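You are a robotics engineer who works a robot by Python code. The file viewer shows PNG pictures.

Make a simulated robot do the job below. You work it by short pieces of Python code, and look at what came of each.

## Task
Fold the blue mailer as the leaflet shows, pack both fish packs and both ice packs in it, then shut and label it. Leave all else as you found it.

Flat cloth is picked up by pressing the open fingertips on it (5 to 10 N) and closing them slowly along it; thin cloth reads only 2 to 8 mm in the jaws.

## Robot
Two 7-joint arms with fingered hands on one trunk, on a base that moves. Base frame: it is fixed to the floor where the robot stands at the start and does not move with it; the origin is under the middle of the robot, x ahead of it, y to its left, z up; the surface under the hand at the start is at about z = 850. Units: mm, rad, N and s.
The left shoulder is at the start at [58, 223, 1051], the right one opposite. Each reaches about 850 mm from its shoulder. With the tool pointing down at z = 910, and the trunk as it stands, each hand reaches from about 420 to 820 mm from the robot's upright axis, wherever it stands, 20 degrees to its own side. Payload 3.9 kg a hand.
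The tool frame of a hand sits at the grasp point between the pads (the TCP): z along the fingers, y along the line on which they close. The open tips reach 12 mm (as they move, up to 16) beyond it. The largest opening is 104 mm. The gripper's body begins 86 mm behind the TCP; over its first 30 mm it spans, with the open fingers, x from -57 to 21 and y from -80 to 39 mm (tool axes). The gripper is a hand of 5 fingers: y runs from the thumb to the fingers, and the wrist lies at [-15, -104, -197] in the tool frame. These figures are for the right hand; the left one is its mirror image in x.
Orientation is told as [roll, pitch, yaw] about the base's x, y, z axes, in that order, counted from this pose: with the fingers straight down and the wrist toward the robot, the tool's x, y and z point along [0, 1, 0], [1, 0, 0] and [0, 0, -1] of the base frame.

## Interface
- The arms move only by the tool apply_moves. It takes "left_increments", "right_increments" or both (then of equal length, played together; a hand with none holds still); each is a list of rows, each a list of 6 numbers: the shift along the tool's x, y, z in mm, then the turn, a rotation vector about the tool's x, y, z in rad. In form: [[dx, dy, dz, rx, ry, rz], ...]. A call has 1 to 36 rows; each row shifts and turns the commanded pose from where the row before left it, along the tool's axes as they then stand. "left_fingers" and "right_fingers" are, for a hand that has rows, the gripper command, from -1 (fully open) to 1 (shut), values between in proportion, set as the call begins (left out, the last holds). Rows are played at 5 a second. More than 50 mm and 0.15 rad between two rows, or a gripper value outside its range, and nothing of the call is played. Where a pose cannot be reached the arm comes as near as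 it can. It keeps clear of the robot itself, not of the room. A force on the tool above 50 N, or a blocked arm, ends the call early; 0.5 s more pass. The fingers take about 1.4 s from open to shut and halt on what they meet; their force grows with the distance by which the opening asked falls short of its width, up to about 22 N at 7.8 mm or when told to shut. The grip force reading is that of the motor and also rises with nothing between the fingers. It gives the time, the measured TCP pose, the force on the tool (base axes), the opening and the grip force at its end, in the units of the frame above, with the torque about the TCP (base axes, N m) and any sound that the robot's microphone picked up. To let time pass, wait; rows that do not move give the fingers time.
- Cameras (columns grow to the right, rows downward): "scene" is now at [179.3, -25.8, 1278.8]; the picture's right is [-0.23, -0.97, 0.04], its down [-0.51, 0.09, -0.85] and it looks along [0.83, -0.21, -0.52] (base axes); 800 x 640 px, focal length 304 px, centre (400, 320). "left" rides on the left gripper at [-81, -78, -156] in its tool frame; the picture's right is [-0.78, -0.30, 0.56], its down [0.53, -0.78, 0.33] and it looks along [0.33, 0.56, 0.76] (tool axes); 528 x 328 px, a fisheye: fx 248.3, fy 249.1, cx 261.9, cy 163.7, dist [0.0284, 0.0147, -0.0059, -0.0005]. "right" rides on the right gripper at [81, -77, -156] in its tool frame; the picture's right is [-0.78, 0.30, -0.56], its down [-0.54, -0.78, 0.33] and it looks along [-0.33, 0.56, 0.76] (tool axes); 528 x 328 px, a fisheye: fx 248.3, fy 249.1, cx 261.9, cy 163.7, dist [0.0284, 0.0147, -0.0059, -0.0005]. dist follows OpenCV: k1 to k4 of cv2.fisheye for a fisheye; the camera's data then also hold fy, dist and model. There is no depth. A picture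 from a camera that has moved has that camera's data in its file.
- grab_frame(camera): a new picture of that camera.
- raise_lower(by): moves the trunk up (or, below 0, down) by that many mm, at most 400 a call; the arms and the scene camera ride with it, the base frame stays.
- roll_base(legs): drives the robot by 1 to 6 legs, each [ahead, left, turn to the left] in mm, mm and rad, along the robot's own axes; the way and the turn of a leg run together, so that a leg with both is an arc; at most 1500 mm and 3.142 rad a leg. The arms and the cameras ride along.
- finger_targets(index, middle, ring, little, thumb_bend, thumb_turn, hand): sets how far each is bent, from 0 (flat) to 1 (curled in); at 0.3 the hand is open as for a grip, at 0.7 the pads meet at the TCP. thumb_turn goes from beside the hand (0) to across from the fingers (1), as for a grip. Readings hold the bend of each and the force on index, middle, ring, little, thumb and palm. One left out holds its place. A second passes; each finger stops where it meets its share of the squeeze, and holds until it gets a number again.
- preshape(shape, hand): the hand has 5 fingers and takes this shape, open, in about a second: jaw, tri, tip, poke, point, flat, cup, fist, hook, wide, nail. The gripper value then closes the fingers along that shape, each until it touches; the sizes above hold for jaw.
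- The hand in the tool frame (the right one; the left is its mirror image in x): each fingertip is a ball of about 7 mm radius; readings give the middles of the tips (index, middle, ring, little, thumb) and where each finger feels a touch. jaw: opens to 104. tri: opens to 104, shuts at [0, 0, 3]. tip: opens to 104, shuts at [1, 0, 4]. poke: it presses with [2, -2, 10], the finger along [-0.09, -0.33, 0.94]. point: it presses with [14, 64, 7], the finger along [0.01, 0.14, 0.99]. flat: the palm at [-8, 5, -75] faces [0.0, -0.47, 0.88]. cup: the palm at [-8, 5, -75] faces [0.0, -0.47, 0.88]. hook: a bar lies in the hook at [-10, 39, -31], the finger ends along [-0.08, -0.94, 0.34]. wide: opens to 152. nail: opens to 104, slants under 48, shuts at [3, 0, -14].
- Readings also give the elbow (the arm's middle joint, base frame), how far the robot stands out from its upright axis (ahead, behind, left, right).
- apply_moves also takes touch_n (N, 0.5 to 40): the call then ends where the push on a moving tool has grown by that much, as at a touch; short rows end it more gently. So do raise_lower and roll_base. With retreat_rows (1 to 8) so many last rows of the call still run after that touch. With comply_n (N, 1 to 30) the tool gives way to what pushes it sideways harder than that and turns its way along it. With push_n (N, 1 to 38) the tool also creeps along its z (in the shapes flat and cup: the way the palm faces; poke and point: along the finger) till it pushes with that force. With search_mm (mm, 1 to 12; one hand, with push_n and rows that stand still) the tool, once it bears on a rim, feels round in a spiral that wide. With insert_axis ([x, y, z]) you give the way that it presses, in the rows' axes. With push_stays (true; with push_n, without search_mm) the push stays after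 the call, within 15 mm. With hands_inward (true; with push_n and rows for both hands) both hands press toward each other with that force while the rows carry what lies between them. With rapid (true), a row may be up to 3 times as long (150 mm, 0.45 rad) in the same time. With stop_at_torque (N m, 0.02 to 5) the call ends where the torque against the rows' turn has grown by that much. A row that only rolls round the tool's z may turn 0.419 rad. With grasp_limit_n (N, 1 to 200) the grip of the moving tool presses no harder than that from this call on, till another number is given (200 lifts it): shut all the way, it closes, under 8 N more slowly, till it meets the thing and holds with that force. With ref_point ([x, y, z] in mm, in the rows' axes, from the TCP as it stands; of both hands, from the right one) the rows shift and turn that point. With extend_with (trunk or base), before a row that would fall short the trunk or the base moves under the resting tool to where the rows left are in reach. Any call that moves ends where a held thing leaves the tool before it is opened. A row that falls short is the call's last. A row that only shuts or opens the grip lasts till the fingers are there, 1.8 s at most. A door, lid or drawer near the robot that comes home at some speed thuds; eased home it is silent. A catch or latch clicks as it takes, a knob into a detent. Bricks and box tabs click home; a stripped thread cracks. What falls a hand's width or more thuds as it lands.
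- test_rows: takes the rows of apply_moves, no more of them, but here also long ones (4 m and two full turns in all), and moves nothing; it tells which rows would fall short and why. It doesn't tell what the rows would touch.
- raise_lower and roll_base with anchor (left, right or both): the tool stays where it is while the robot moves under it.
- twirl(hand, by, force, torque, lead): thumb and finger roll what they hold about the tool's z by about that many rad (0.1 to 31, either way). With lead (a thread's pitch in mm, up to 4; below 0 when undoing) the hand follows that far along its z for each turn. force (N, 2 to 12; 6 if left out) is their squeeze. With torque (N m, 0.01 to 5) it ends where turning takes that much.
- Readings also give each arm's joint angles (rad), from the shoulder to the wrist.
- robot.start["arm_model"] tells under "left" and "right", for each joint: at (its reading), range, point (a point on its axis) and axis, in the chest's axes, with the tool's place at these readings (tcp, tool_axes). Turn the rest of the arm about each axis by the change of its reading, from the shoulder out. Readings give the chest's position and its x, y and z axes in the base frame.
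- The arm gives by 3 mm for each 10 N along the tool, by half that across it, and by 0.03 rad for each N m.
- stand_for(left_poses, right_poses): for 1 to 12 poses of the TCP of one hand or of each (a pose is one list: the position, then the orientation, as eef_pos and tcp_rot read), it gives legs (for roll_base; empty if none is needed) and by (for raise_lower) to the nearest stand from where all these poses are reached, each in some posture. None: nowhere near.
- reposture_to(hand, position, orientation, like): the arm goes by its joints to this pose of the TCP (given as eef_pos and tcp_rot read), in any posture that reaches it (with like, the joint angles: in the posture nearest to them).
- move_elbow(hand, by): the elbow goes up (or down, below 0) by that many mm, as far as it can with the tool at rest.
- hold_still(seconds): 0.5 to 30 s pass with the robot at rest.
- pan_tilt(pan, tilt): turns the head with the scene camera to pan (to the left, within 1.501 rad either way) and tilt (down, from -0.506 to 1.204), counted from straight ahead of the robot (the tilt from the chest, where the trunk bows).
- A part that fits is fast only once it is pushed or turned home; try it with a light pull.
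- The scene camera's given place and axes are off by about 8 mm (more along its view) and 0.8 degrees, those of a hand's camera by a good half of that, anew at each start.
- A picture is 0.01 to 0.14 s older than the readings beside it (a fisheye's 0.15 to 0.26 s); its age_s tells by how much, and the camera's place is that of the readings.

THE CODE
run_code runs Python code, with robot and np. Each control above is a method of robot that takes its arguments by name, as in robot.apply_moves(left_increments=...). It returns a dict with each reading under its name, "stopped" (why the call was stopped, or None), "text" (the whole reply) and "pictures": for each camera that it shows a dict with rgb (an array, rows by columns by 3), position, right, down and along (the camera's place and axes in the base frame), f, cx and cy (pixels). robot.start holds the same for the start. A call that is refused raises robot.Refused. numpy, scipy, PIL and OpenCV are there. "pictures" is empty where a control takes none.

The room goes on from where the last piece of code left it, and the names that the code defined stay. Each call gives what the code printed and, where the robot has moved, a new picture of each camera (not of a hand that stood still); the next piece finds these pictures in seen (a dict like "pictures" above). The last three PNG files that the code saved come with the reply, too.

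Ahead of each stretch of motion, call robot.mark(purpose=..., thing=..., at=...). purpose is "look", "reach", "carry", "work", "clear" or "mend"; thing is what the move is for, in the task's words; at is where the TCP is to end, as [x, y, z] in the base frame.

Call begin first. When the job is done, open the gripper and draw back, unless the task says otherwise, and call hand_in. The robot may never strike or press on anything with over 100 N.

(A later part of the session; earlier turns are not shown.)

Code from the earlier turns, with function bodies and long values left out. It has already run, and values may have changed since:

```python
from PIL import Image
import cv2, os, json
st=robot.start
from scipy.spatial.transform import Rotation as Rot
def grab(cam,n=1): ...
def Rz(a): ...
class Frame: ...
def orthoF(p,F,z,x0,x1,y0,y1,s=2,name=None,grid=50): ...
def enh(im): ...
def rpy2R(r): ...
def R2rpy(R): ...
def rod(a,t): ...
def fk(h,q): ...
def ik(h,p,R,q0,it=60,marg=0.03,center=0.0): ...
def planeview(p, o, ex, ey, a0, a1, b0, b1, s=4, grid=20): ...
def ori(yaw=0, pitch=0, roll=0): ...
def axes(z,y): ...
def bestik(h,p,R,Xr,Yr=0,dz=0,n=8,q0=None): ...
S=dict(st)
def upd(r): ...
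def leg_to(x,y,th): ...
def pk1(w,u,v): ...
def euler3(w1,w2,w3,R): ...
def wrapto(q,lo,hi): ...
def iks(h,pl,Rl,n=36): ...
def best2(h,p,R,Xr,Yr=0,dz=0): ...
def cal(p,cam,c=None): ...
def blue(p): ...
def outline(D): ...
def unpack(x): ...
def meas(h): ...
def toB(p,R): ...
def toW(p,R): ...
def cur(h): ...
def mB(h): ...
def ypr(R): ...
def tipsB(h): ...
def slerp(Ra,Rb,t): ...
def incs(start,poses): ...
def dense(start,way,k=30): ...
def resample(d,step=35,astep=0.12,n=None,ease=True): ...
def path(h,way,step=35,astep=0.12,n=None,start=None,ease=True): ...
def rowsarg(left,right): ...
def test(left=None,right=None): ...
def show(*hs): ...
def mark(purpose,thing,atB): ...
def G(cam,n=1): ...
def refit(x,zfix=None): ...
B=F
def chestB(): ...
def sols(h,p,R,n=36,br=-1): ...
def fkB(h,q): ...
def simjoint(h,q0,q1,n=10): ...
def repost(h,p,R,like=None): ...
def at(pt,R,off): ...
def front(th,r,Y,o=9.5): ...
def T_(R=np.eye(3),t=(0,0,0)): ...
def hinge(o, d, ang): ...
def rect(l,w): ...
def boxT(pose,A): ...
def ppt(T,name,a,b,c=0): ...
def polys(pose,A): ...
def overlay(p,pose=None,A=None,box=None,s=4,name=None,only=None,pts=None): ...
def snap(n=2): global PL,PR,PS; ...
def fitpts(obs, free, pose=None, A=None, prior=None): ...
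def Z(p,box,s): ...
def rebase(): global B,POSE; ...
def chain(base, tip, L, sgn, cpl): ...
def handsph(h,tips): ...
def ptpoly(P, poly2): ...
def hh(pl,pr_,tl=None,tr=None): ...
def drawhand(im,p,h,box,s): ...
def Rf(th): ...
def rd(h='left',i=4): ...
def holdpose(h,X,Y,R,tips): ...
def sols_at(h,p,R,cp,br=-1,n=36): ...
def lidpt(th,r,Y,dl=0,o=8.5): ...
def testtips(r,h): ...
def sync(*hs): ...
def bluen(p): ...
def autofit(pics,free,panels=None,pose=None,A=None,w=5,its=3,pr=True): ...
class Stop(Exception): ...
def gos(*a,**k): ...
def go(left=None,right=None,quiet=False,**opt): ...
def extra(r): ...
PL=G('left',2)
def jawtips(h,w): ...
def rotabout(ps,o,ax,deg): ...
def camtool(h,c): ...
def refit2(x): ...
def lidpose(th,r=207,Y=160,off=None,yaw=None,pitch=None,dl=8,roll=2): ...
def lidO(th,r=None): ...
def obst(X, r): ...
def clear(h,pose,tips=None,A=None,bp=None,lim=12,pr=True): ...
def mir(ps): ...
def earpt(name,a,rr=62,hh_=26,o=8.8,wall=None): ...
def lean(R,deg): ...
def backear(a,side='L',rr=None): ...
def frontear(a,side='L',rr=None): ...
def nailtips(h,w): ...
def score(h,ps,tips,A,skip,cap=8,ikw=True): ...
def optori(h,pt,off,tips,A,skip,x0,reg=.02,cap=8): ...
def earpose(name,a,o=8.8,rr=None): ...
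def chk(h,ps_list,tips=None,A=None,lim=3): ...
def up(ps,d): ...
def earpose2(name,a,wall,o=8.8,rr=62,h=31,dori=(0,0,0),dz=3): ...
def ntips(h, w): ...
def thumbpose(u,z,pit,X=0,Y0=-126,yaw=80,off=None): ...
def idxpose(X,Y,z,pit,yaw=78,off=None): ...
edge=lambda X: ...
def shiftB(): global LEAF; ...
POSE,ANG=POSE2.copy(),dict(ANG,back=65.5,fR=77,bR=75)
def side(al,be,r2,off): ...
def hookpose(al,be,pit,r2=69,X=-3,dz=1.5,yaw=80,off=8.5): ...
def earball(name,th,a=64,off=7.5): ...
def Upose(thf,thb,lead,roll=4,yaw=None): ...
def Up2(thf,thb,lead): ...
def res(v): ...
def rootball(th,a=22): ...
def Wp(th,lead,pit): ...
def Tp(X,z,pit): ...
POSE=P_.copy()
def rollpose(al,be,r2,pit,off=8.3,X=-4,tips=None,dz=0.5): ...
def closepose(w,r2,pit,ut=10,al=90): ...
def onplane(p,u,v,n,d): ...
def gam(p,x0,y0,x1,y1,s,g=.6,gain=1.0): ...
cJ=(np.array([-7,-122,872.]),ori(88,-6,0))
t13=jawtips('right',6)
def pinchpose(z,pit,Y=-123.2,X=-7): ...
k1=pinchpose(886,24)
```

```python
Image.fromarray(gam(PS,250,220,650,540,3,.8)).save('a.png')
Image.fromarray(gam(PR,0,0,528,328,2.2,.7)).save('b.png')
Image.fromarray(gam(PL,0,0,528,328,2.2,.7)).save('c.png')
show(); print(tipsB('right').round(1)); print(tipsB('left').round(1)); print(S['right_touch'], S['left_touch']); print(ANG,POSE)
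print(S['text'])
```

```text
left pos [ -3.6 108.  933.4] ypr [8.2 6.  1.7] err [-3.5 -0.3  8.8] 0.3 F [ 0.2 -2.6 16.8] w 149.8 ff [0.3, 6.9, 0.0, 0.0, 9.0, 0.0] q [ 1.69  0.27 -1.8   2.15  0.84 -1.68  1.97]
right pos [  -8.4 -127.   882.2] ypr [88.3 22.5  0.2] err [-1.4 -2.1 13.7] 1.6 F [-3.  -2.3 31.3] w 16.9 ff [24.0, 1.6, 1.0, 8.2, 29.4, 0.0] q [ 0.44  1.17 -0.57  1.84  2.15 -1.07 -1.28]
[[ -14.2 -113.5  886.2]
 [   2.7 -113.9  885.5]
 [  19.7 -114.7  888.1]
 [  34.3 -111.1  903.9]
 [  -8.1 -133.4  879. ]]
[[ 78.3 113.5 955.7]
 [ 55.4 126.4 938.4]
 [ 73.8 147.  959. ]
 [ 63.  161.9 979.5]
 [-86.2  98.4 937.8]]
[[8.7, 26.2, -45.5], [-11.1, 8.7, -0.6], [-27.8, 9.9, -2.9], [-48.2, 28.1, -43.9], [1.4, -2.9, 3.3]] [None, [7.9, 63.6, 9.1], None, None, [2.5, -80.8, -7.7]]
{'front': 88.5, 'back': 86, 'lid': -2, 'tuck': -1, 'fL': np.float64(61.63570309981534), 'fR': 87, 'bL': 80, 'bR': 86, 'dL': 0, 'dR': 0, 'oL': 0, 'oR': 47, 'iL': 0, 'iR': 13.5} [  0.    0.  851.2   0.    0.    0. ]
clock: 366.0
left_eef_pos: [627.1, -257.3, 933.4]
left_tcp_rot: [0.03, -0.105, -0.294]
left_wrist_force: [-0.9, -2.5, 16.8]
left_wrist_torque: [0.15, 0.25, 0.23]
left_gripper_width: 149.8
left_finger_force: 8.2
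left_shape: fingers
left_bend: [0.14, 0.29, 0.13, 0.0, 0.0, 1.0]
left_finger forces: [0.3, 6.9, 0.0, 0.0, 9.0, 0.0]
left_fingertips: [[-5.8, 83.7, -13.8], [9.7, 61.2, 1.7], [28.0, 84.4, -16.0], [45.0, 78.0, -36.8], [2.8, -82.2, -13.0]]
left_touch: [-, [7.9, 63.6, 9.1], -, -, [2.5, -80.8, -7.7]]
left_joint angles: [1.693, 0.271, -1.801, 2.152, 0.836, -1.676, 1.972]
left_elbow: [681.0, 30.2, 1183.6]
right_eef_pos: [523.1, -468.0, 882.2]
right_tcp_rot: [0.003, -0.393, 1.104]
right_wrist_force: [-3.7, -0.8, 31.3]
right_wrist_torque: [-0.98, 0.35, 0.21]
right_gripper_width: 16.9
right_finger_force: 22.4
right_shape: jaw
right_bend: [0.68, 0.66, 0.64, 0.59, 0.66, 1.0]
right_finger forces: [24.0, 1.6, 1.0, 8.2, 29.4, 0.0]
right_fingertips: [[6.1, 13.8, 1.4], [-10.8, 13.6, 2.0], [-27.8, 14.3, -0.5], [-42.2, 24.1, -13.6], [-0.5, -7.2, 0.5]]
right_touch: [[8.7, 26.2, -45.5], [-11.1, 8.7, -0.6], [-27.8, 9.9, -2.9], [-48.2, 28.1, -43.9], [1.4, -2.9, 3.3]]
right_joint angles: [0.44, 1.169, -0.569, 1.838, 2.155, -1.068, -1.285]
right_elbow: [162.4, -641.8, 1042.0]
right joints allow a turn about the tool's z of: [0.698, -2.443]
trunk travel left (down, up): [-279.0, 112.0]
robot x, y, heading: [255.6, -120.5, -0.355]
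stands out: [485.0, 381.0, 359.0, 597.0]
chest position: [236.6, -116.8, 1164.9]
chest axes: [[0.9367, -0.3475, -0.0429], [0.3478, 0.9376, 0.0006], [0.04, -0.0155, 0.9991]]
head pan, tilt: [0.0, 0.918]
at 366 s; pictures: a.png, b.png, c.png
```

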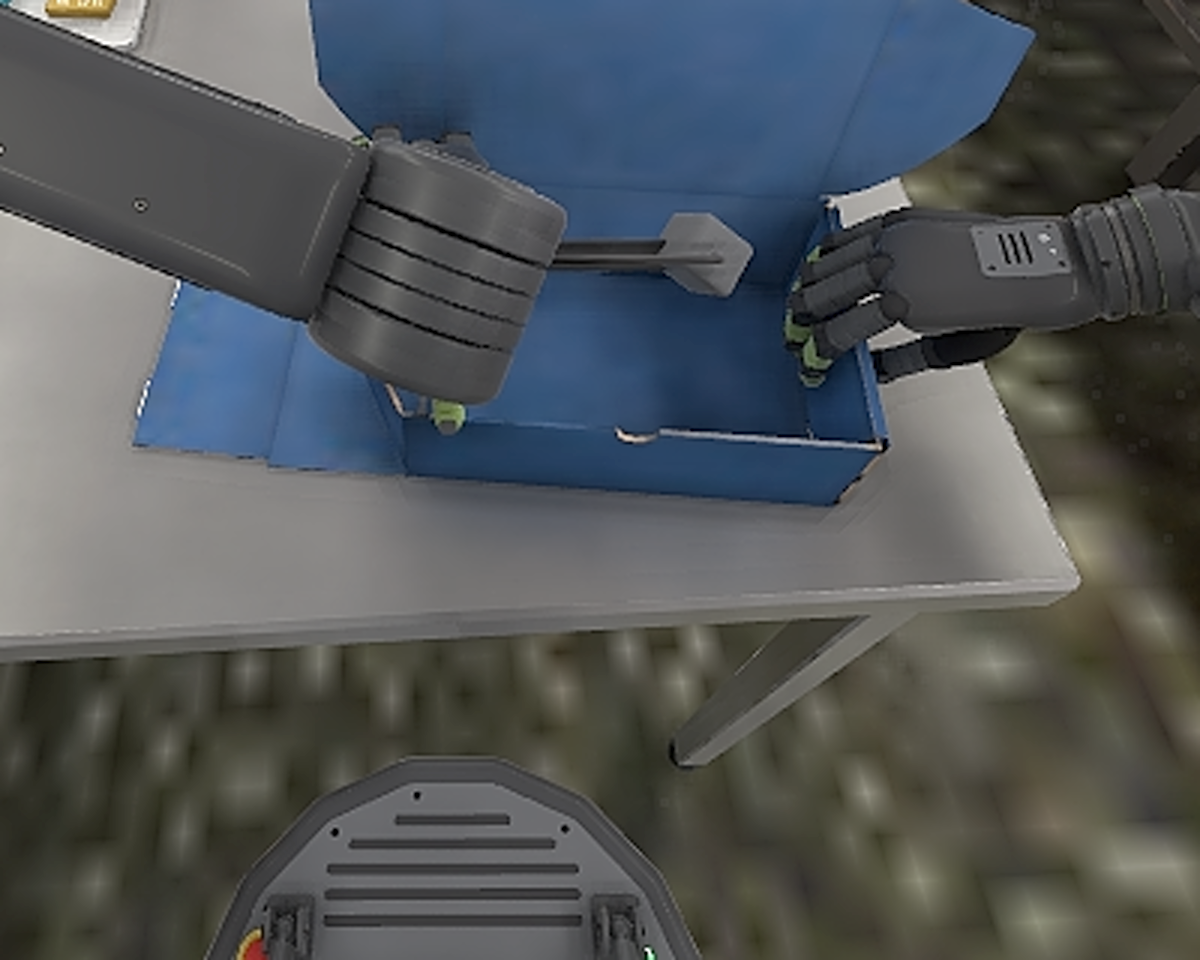

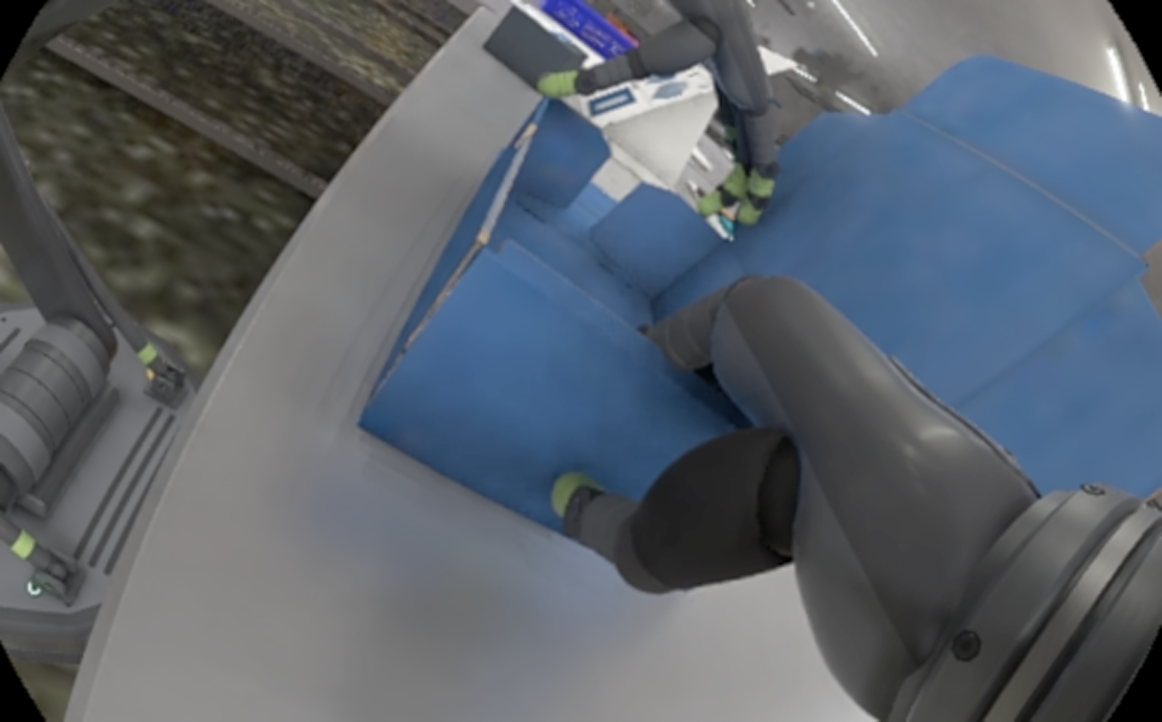

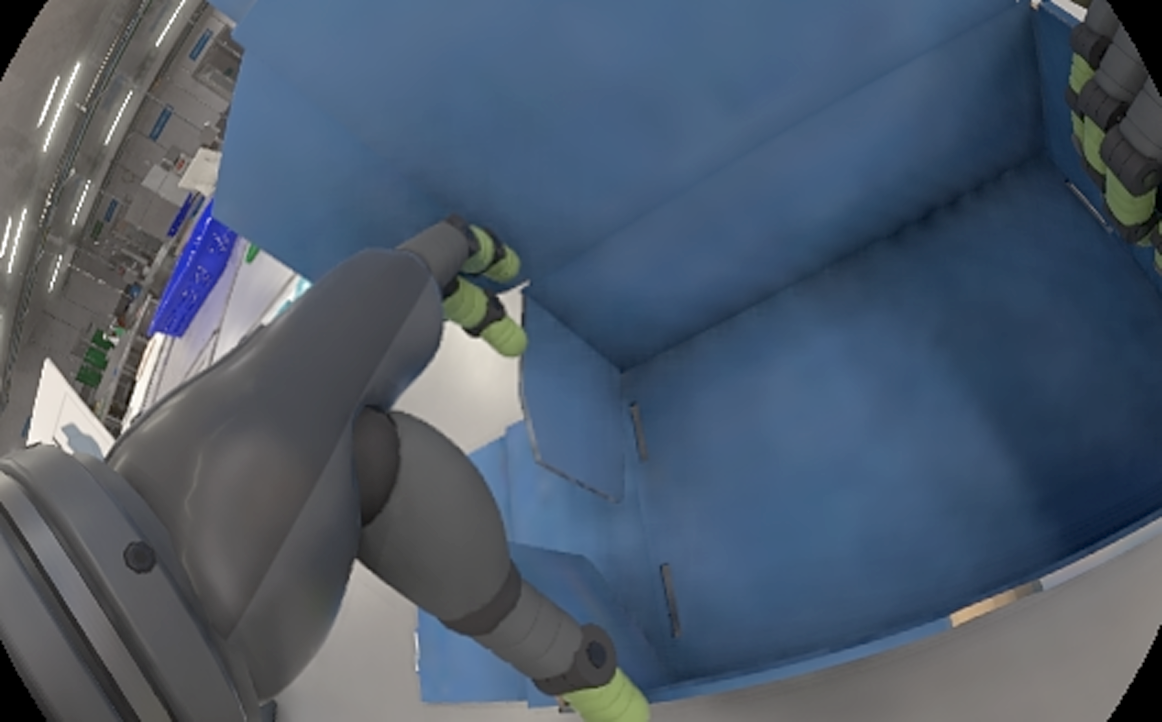

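```python
def avg(cam,n=12):
    ps=[robot.grab_frame(camera=cam) for _ in range(1)]
    return ps
Image.fromarray(gam(PL,455,45,528,135,11,.6,1.3)).save('a.png')
Image.fromarray(gam(PS,495,300,560,395,10,.6,1.3)).save('b.png')
A=dict(ANG,oR=90,iR=180,fR=90,bR=90)
overlay(PL,A=A,box=(430,0,528,140),s=8,name='c.png',only=['base','oR','iR','sR'],pts=[(42+dx,-121,851.9) for dx in(-15,15)])
print(polys(POSE,A).keys())
```

```text
dict_keys(['base', 'front', 'back', 'lid', 'tuck', 'fL', 'bL', 'dL', 'oL', 'sL', 'iL', 'fR', 'bR', 'dR', 'oR', 'sR', 'iR'])
at 366 s; pictures: a.png, b.png, c.png
```

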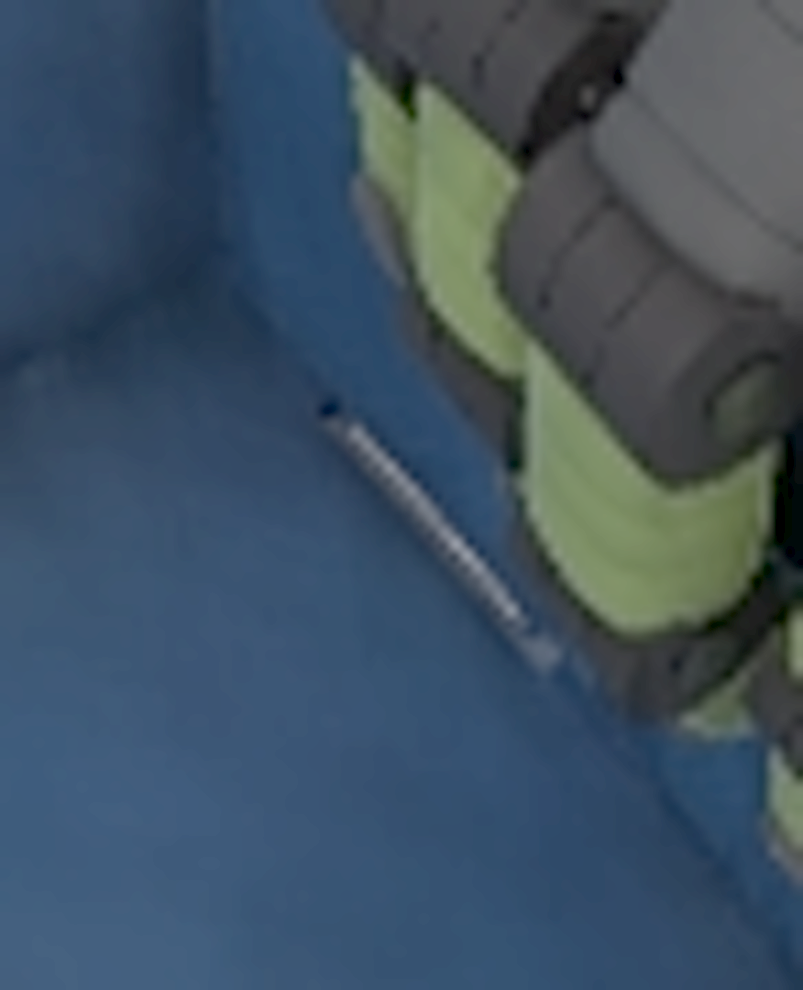

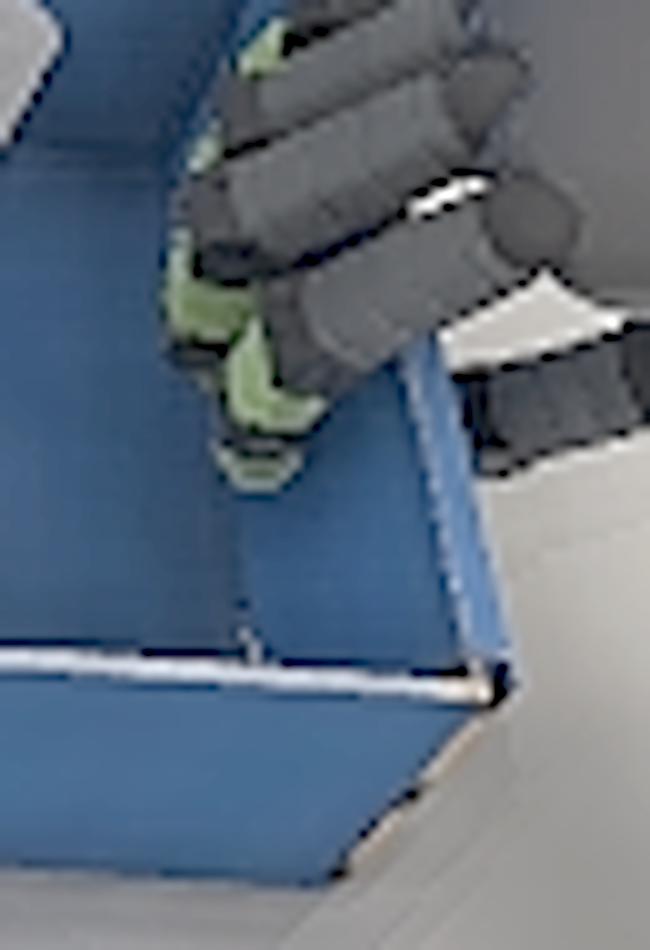

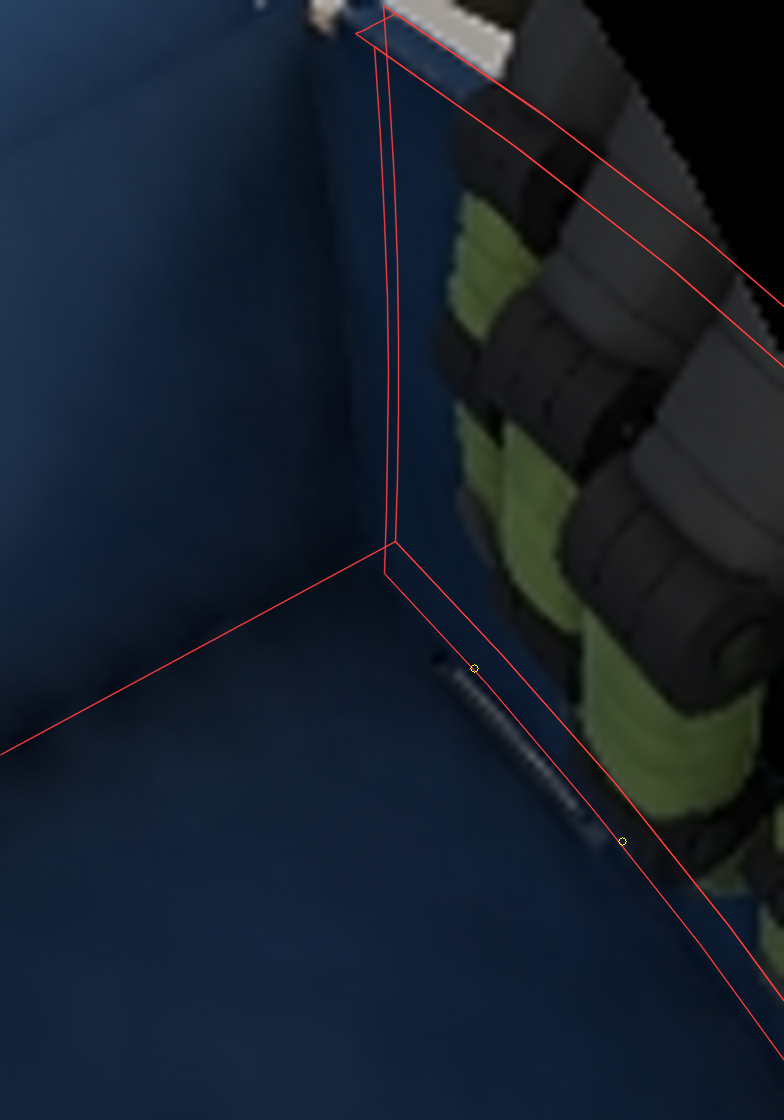

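```python
r=upd(robot.hold_still(seconds=0.5)); print(r['text']); print([k for k in r.keys()]); print([k for k in st.keys()])
p,R=mB('right')
for t in S['right_touch']:
    if t is not None: print((p+R@np.array(t)).round(1))
```

```text
clock: 366.8
left_eef_pos: [627.1, -257.4, 933.4]
left_tcp_rot: [0.03, -0.105, -0.294]
left_wrist_force: [-1.1, -1.2, 16.5]
left_mean force: [-1.54, -1.2, 16.42]
left_wrist_torque: [0.15, 0.26, 0.2]
left_gripper_width: 149.8
left_finger_force: 8.1
left_shape: fingers
left_bend: [0.14, 0.29, 0.13, 0.0, 0.0, 1.0]
left_finger forces: [0.6, 7.0, 0.0, 0.1, 9.2, 0.1]
left_fingertips: [[-5.8, 83.7, -13.8], [9.7, 61.2, 1.7], [28.0, 84.4, -16.0], [45.0, 78.0, -36.8], [2.8, -82.2, -13.0]]
left_touch: [[-9.9, 88.8, -9.8], [8.1, 64.4, 9.6], -, -, [2.6, -80.9, -7.9]]
left_joint angles: [1.693, 0.271, -1.801, 2.152, 0.838, -1.676, 1.97]
left_elbow: [682.7, 32.2, 1184.5]
right_eef_pos: [523.1, -468.2, 881.9]
right_tcp_rot: [0.005, -0.393, 1.106]
right_wrist_force: [-5.0, -1.1, 30.9]
right_mean force: [-4.59, -0.66, 31.07]
right_wrist_torque: [-1.02, 0.33, 0.25]
right_gripper_width: 16.9
right_finger_force: 21.6
right_shape: jaw
right_bend: [0.68, 0.66, 0.64, 0.59, 0.66, 1.0]
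right_finger forces: [23.6, 1.7, 1.1, 7.9, 29.5, 0.1]
right_fingertips: [[6.1, 13.8, 1.4], [-10.8, 13.6, 2.0], [-27.6, 15.9, -0.6], [-42.2, 24.1, -13.6], [1.0, -7.1, 0.3]]
right_touch: [[9.2, 25.9, -45.3], [-10.9, 8.4, -0.8], [-27.2, 9.6, -2.7], [-48.3, 28.4, -44.2], [0.8, -3.3, 2.3]]
right_joint angles: [0.442, 1.169, -0.571, 1.836, 2.152, -1.07, -1.283]
right_elbow: [162.4, -641.8, 1042.0]
trunk travel left (down, up): [-279.0, 112.0]
robot x, y, heading: [255.5, -120.5, -0.353]
stands out: [485.0, 381.0, 359.0, 597.0]
chest position: [236.4, -116.9, 1164.7]
chest axes: [[0.9368, -0.3473, -0.0429], [0.3477, 0.9376, 0.0007], [0.0399, -0.0156, 0.9991]]
head pan, tilt: [0.0, 0.918]
['stopped', 'text', 'clock', 'left_eef_pos', 'left_tcp_rot', 'left_wrist_force', 'left_mean force', 'left_wrist_torque', 'left_gripper_width', 'left_finger_force', 'left_shape', 'left_bend', 'left_finger forces', 'left_fingertips', 'left_touch', 'left_joint angles', 'left_elbow', 'right_eef_pos', 'right_tcp_rot', 'right_wrist_force', 'right_mean force', 'right_wrist_torque', 'right_gripper_width', 'right_finger_force', 'right_shape', 'right_bend', 'right_finger forces', 'right_fingertips', 'right_touch', 'right_joint angles', 'right_elbow', 'trunk travel left (down, up)', 'robot x, y, heading', 'stands out', 'chest position', 'chest axes', 'head pan, tilt', 'pictures']
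['stopped', 'text', 'clock', 'left_eef_pos', 'left_tcp_rot', 'left_wrist_force', 'left_wrist_torque', 'left_gripper_width', 'left_finger_force', 'left_shape', 'left_bend', 'left_finger forces', 'left_fingertips', 'left_joint angles', 'left_elbow', 'right_eef_pos', 'right_tcp_rot', 'right_wrist_force', 'right_wrist_torque', 'right_gripper_width', 'right_finger_force', 'right_shape', 'right_bend', 'right_finger forces', 'right_fingertips', 'right_joint angles', 'right_elbow', 'trunk travel left (down, up)', 'robot x, y, heading', 'stands out', 'chest position', 'chest axes', 'head pan, tilt', 'pictures', 'arm_model']
[ -17.1 -120.3  933.7]
[   2.7 -120.   885.8]
[  19.1 -120.   887.9]
[  40.4 -119.   933.4]
[  -9.2 -129.3  878.5]
at 367 s; pictures: scene
```

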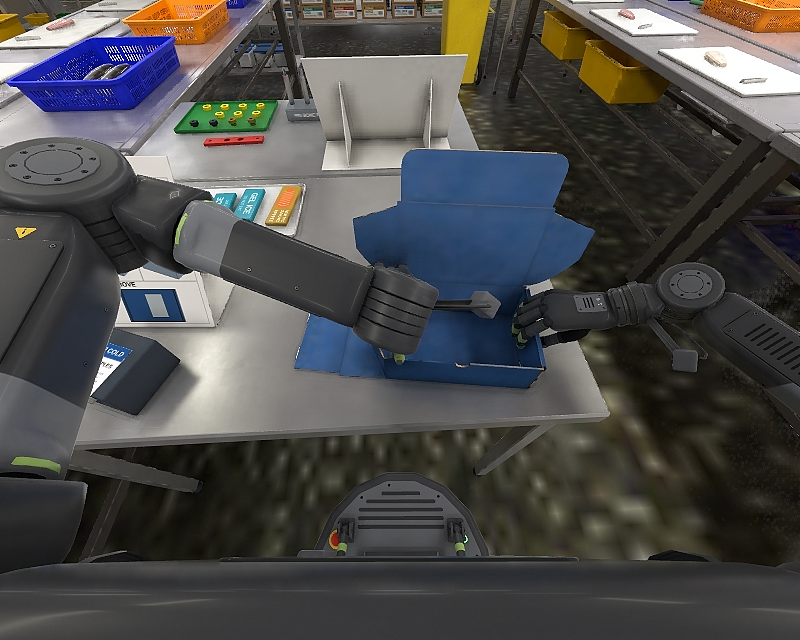

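```python
mark('work','right inner wall of the mailer',mB('right')[0])
r=upd(robot.finger_targets(middle=0.85,ring=0.85,hand='right')); print(r['stopped']); extra(r); show('right'); print(S['right_bend'])
def touches(h):
    p,R=mB(h)
    for n,t in zip('imrlT',S.get(h+'_touch',[None]*5)):
        if t is not None: print('  ',n,(p+R@np.array(t)).round(1),end='')
    print()
touches('right')
PL0=PL; snap(8)
Image.fromarray(np.hstack([gam(PL0,455,45,528,135,8,.6,1.3),gam(PL,455,45,528,135,8,.6,1.3)])).save('a.png')
```

```text
None
  > left_mean force: [-1.5, -1.62, 16.27]
  > left_touch: [[-10.4, 88.8, -10.6], [7.8, 64.1, 9.5], -, -, [2.6, -81.1, -7.6]]
  > right_mean force: [-4.04, 0.32, 30.52]
  > right_touch: [[9.7, 26.0, -44.7], [-11.9, 9.0, -1.1], [-28.7, 10.4, -2.9], [-48.4, 26.7, -44.0], [0.9, -3.0, 3.0]]
right pos [  -8.5 -126.6  881.8] ypr [88.6 22.7  0.3] err [-1.5 -1.7 13.3] 1.5 F [-4.  -0.8 30.3] w 5.4 ff [20.3, 6.9, 7.1, 4.9, 32.7, 0.1] q [ 0.44  1.17 -0.57  1.83  2.16 -1.08 -1.29]
[0.68, 0.68, 0.66, 0.59, 0.66, 1.0]
   i [ -17.8 -119.6  933.1]   m [   3.6 -118.9  886.2]   r [  20.4 -118.7  888.4]   l [  40.3 -120.   932.5]   T [  -9.5 -128.1  877.9]
at 368 s; pictures: scene, right, a.png
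```

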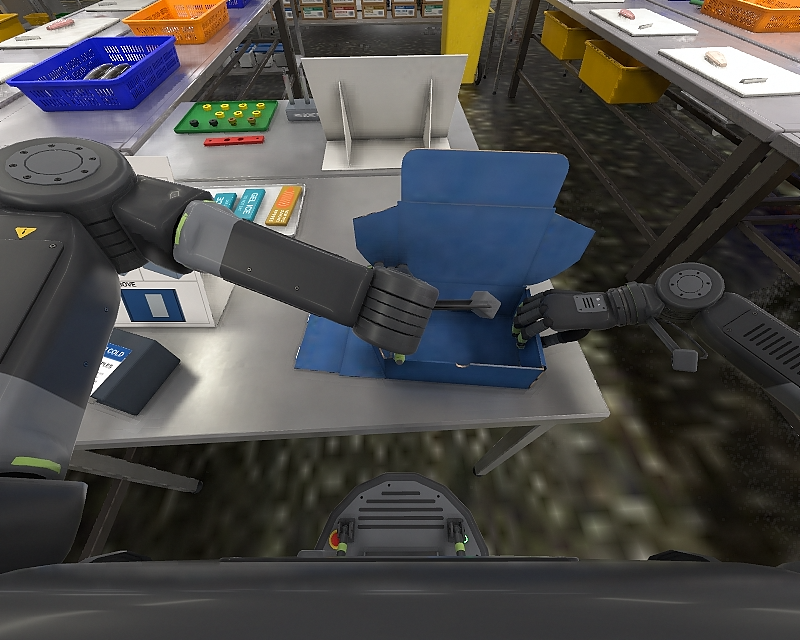

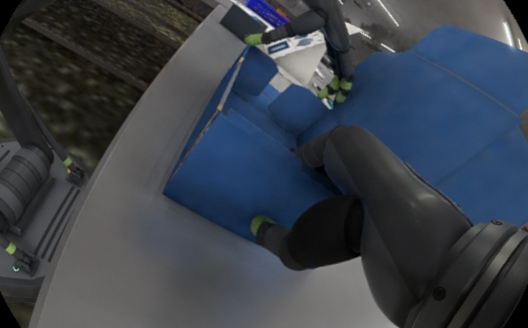

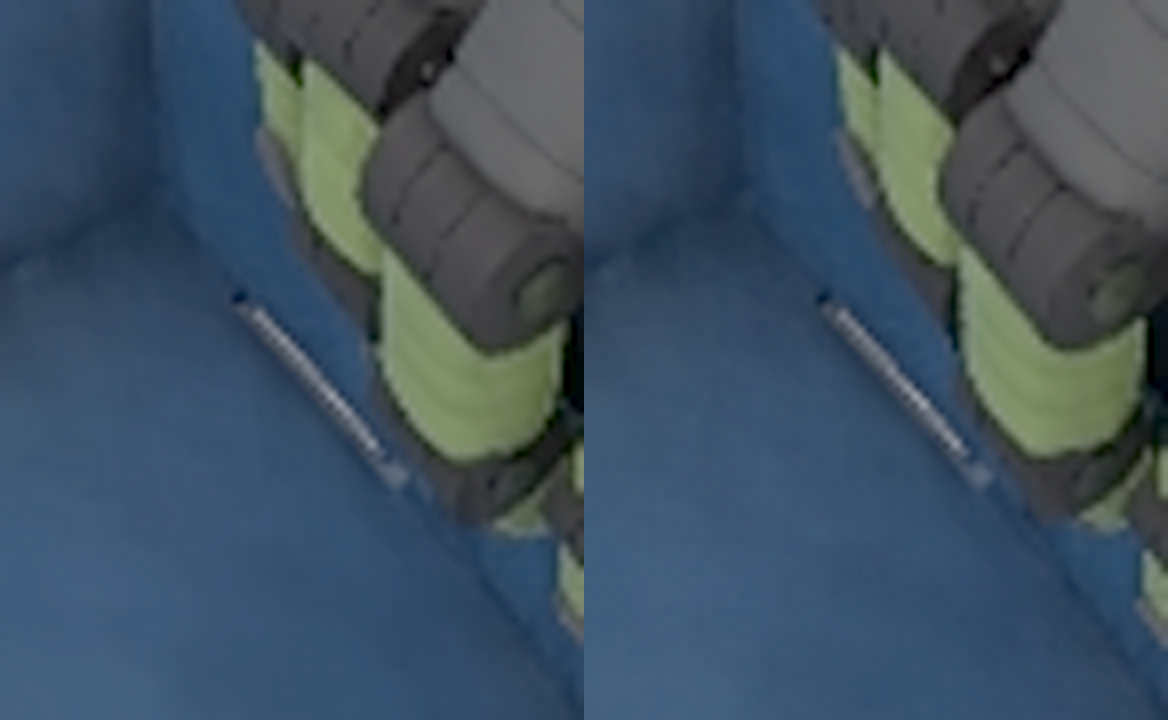

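```python
def extra(r):
    for l in r['text'].split('\n'):
        k=l.split(':')[0]
        if k not in st and 'joints allow' not in l and not l.startswith('stopped') and not k.endswith('_touch') and not k.endswith('mean force'): print('  >',l)
print(cur('right')[0], ypr(cur('right')[1]))
mark('work','right inner wall of the mailer',(-7,-125,876))
ps=pinchpose(875,20)
r=go(right=path('right',[ps],n=3)+[ps]); touches('right'); print(S['right_bend'], (np.array(S['right_wrist_torque'])@B.R).round(2))
PL1=PL; snap(8)
Image.fromarray(np.hstack([gam(PL1,455,45,528,135,8,.6,1.3),gam(PL,455,45,528,135,8,.6,1.3)])).save('a.png')
```

```text
[  -7.02 -124.88  868.54] [87.81 23.98  0.89]
t 368.6 stopped: None
right pos [  -8.9 -126.6  882.1] ypr [88.5 19.5  0.2] err [-1.9 -1.9  4.5] 0.8 F [ 0.4 -4.1 12.2] w 4.5 ff [8.7, 6.6, 7.1, 0.8, 25.9, 0.0] q [ 0.47  1.18 -0.59  1.87  2.09 -1.07 -1.22]
   i [ -14.  -118.7  884.3]   m [   2.5 -119.6  886.2]   r [  20.6 -119.5  887.5]   l [  39.9 -119.5  933.8]   T [  -9.3 -128.3  879.8]
[0.69, 0.68, 0.66, 0.6, 0.66, 1.0] [-0.17  0.01  0.22]
at 369 s; pictures: scene, right, a.png
```

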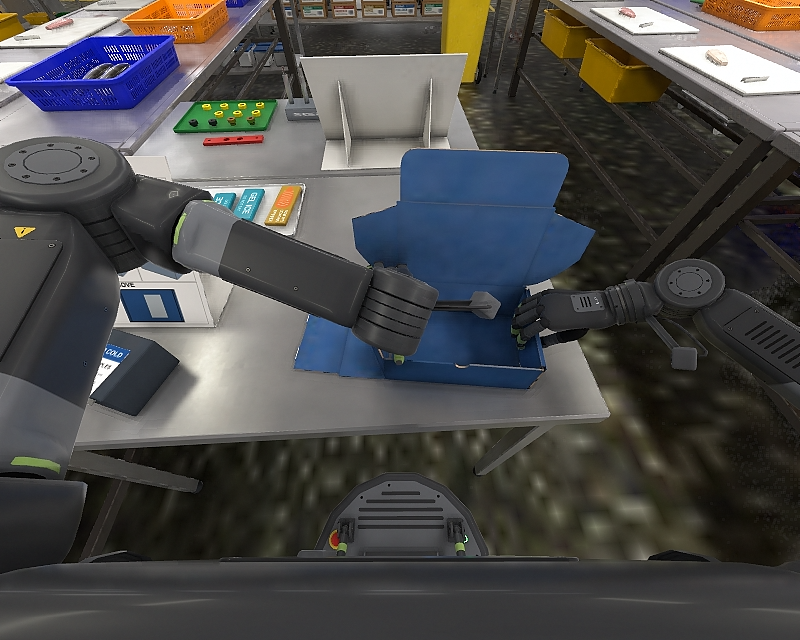

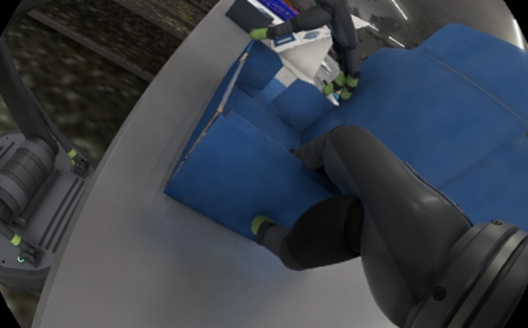

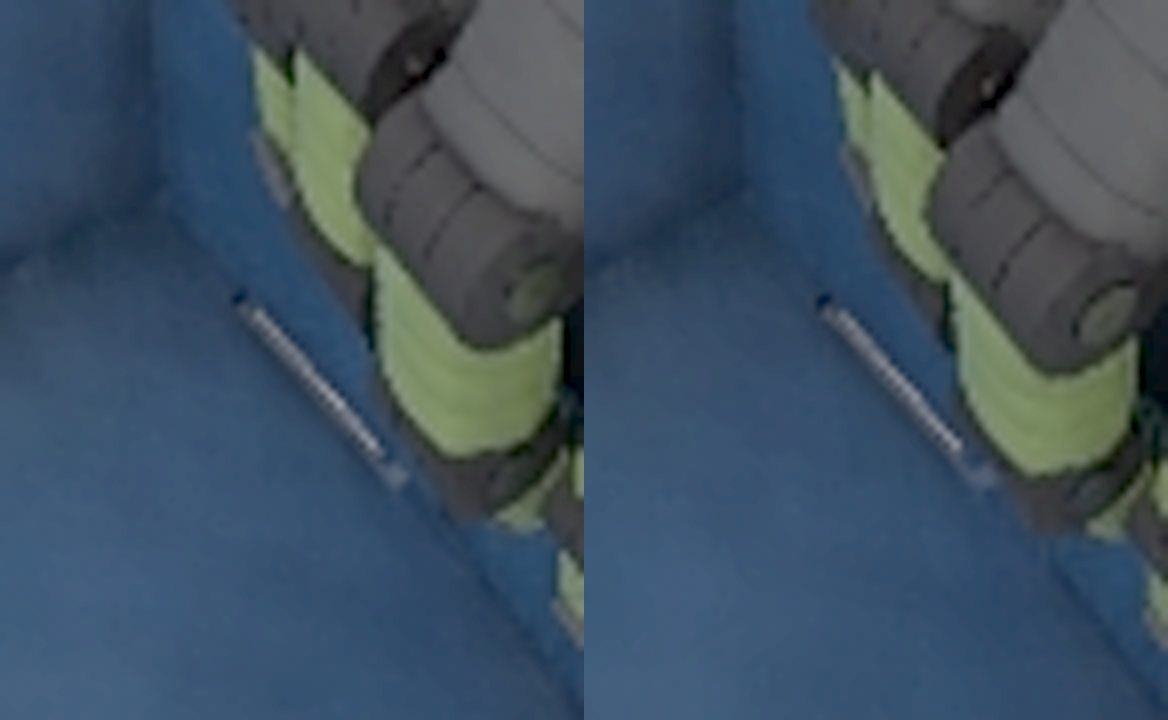

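```python
PL=G('left',40)
def zoomL(p,x0,y0,x1,y1,s,lo=10,hi=130):
    im=cv2.resize(np.ascontiguousarray(p['rgb'][y0:y1,x0:x1]).astype(np.float32),None,fx=s,fy=s,interpolation=cv2.INTER_LANCZOS4)
    return (np.clip((im-lo)/(hi-lo),0,1)**.7*255).astype(np.uint8)
Image.fromarray(np.hstack([zoomL(PL0,476,72,516,116,16,5,110),zoomL(PL,476,72,516,116,16,5,110)])).save('a.png')
Image.fromarray(np.hstack([zoomL(PL,270,175,310,219,16,5,160),zoomL(PL,285,250,325,294,16,5,160)])).save('b.png')
print(B.l(np.array(PL['position'])).round())
np.set_printoptions(linewidth=250)
print(PL['rgb'][80:110,482:508,0])
```

```text
[ -79.   10. 1073.]
[[12 10  8 11 11 11 10 11 10 11 12 16 16 16 12 17 15 18 13 67 50 19 20 23 10 24]
 [13 12 10  7 11 11 10 11 11 10 11 13 15 16 13 18 17 12  8 63 64 40 18 20 17 24]
 [13 14  0  0 11 11 10 10 11 10 11 12 15 18 14 18 19 15  5 52 62 65 32 18 19 22]
 [12 13  4 20 15 16 10 10 10 11 10 12 12 16 16 16 18 16  1 28 61 64 65 25 17 21]
 [12 12 14 30 26 47 17 10 10 10 11 12 12 14 18 15 17 11  5 48 60 60 66 57 19 20]
 [14 12 12 13 28 36 57 15  9 11 11 12 12 12 15 18 16  6  4 33 59 58 63 69 46 19]
 [14 12 13 12 12 28 38 48 13 10 11 10 11 12 14 17 17  4  4 23 62 56 61 65 68 38]
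 [15 14 12 13 11 13 33 49 46 12 12 10 11 12 12 13 14  6  2 20 61 59 58 62 65 65]
 [15 15 13 15 11 11 13 33 44 32 10  9 11 12 11 13 12 15  1 11 58 59 56 60 63 64]
 [15 15 14 15 13 12 11 18 33 55 33 11 10 11 11 12 12 12 12 15 57 57 60 57 61 62]
 [16 16 16 16 14 13 11 12 20 38 62 19 10 11 10 11 11 13 14 17 56 54 59 58 58 61]
 [15 16 16 16 15 14 13 12 13 24 31 68 21 11 11 11 11 12 12 14 54 55 57 60 58 59]
 [16 16 16 15 15 14 14 12 12 14 27 37 68 18 11 11 12 12 13 12 49 58 56 59 62 58]
 [16 16 16 15 15 15 15 13 12 13 13 28 36 68 19 11 12 13 15  9 27 60 57 58 60 62]
 [17 17 17 17 16 15 15 14 14 12 12 14 30 41 70 16 12 14 14 12 12 61 59 58 59 61]
 [16 16 16 16 16 15 16 15 15 14 13 12 16 29 51 42 11 13 15 13 12 44 59 62 59 60]
 [15 15 15 15 15 14 15 15 14 14 14 12 12 16 31 57 31 11 15 14 14 19 59 62 62 58]
 [16 17 16 15 16 15 15 15 14 14 14 13 11 11 20 31 66 27 13 15 15 13 37 62 62 63]
 [17 16 17 16 16 15 14 15 15 14 15 14 13 12 12 21 34 70 21 14 15 14 15 56 62 63]
 [16 17 16 16 16 15 14 14 15 14 15 15 14 14 13 12 23 27 75 21 16 15 12 24 61 64]
 [15 16 16 16 16 15 14 14 15 15 15 15 15 14 13 12 12 23 33 74 18 16 15 12 29 64]
 [16 16 16 16 16 16 14 15 14 15 15 15 14 14 14 13 11 14 26 38 21 15 14 14 12 34]
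 [17 16 16 16 16 16 14 14 14 15 14 15 15 13 13 14 13 10 14 27 18 13 11 16 15 11]
 [17 17 16 16 16 16 14 14 15 15 14 14 15 14 14 15 13 13 10 17 25 17 21 27 16 10]
 [17 17 16 17 17 16 14 15 14 15 15 15 15 13 15 15 13 13 11 11 19 27 30 31 24 18]
 [17 17 16 17 16 16 15 15 16 16 15 15 15 14 14 15 14 14 13 12 13 21 26 27 20 17]
 [18 17 16 17 17 17 16 17 17 16 16 15 15 14 14 15 15 14 13 12 12 13 19 11 12 16]
 [18 18 17 17 17 17 17 17 17 16 16 16 15 14 15 15 14 15 14 13 12 14 15 12 12 15]
 [18 18 17 17 17 17 17 17 17 16 16 15 15 15 15 16 15 14 14 13 13 12 13 12 10 14]
 [19 18 18 17 17 17 17 17 16 16 16 15 15 15 15 15 16 15 13 13 13 12 13 14 11 13]]
at 369 s; pictures: a.png, b.png
```

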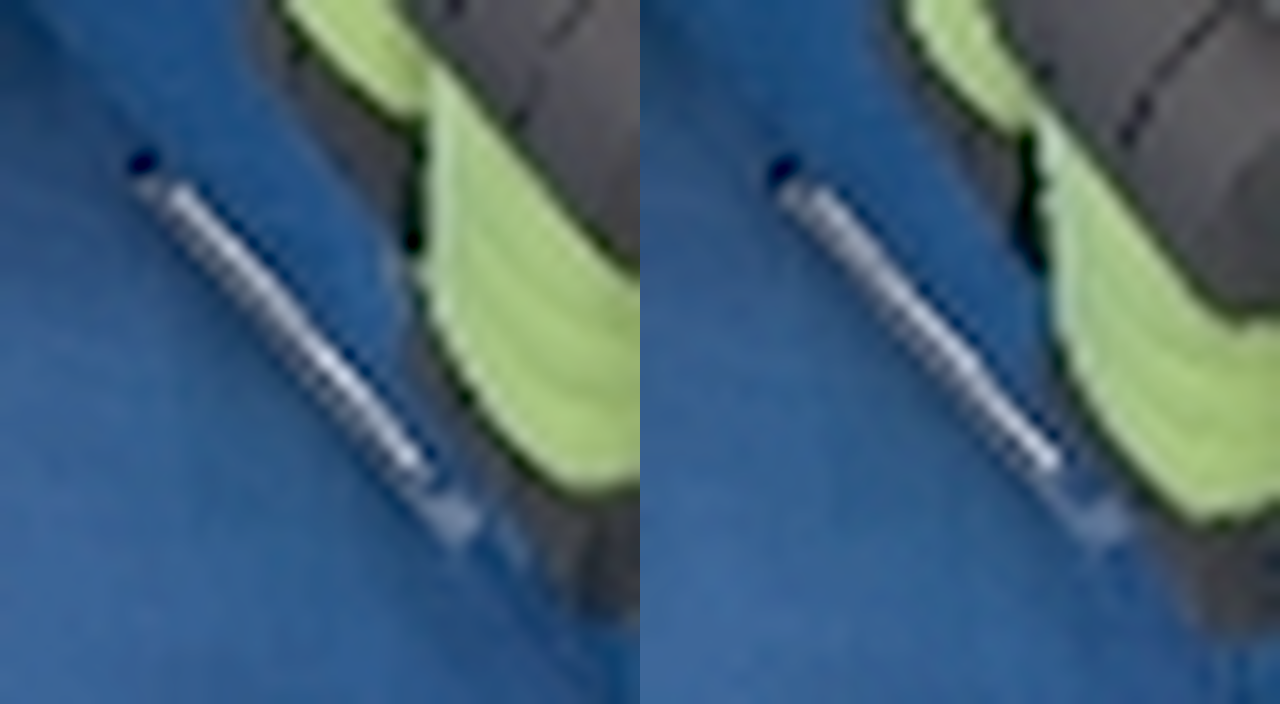

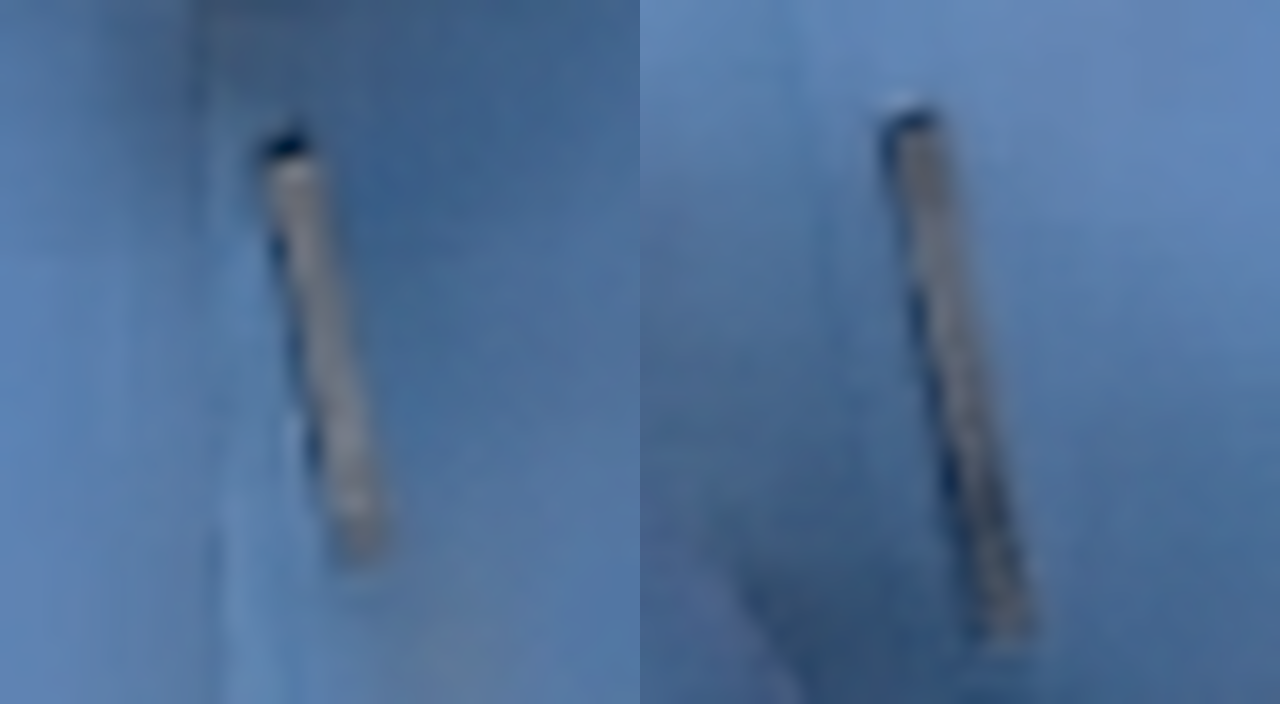

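```python
PR=G('right',30); PS=G('scene',20)
print(B.l(np.array(PR['position'])).round())
Image.fromarray(zoomL(PR,195,85,305,175,11,5,200)).save('a.png')
A=dict(ANG,oR=90,iR=180,fR=90,bR=90)
overlay(PR,A=A,box=(150,70,350,230),s=6,name='b.png',only=['front','oR','iR','sR','fR'])
Image.fromarray(zoomL(PL,440,0,510,60,14,5,200)).save('c.png')
```

```text
[ -94. -242. 1006.]
at 369 s; pictures: a.png, b.png, c.png
```

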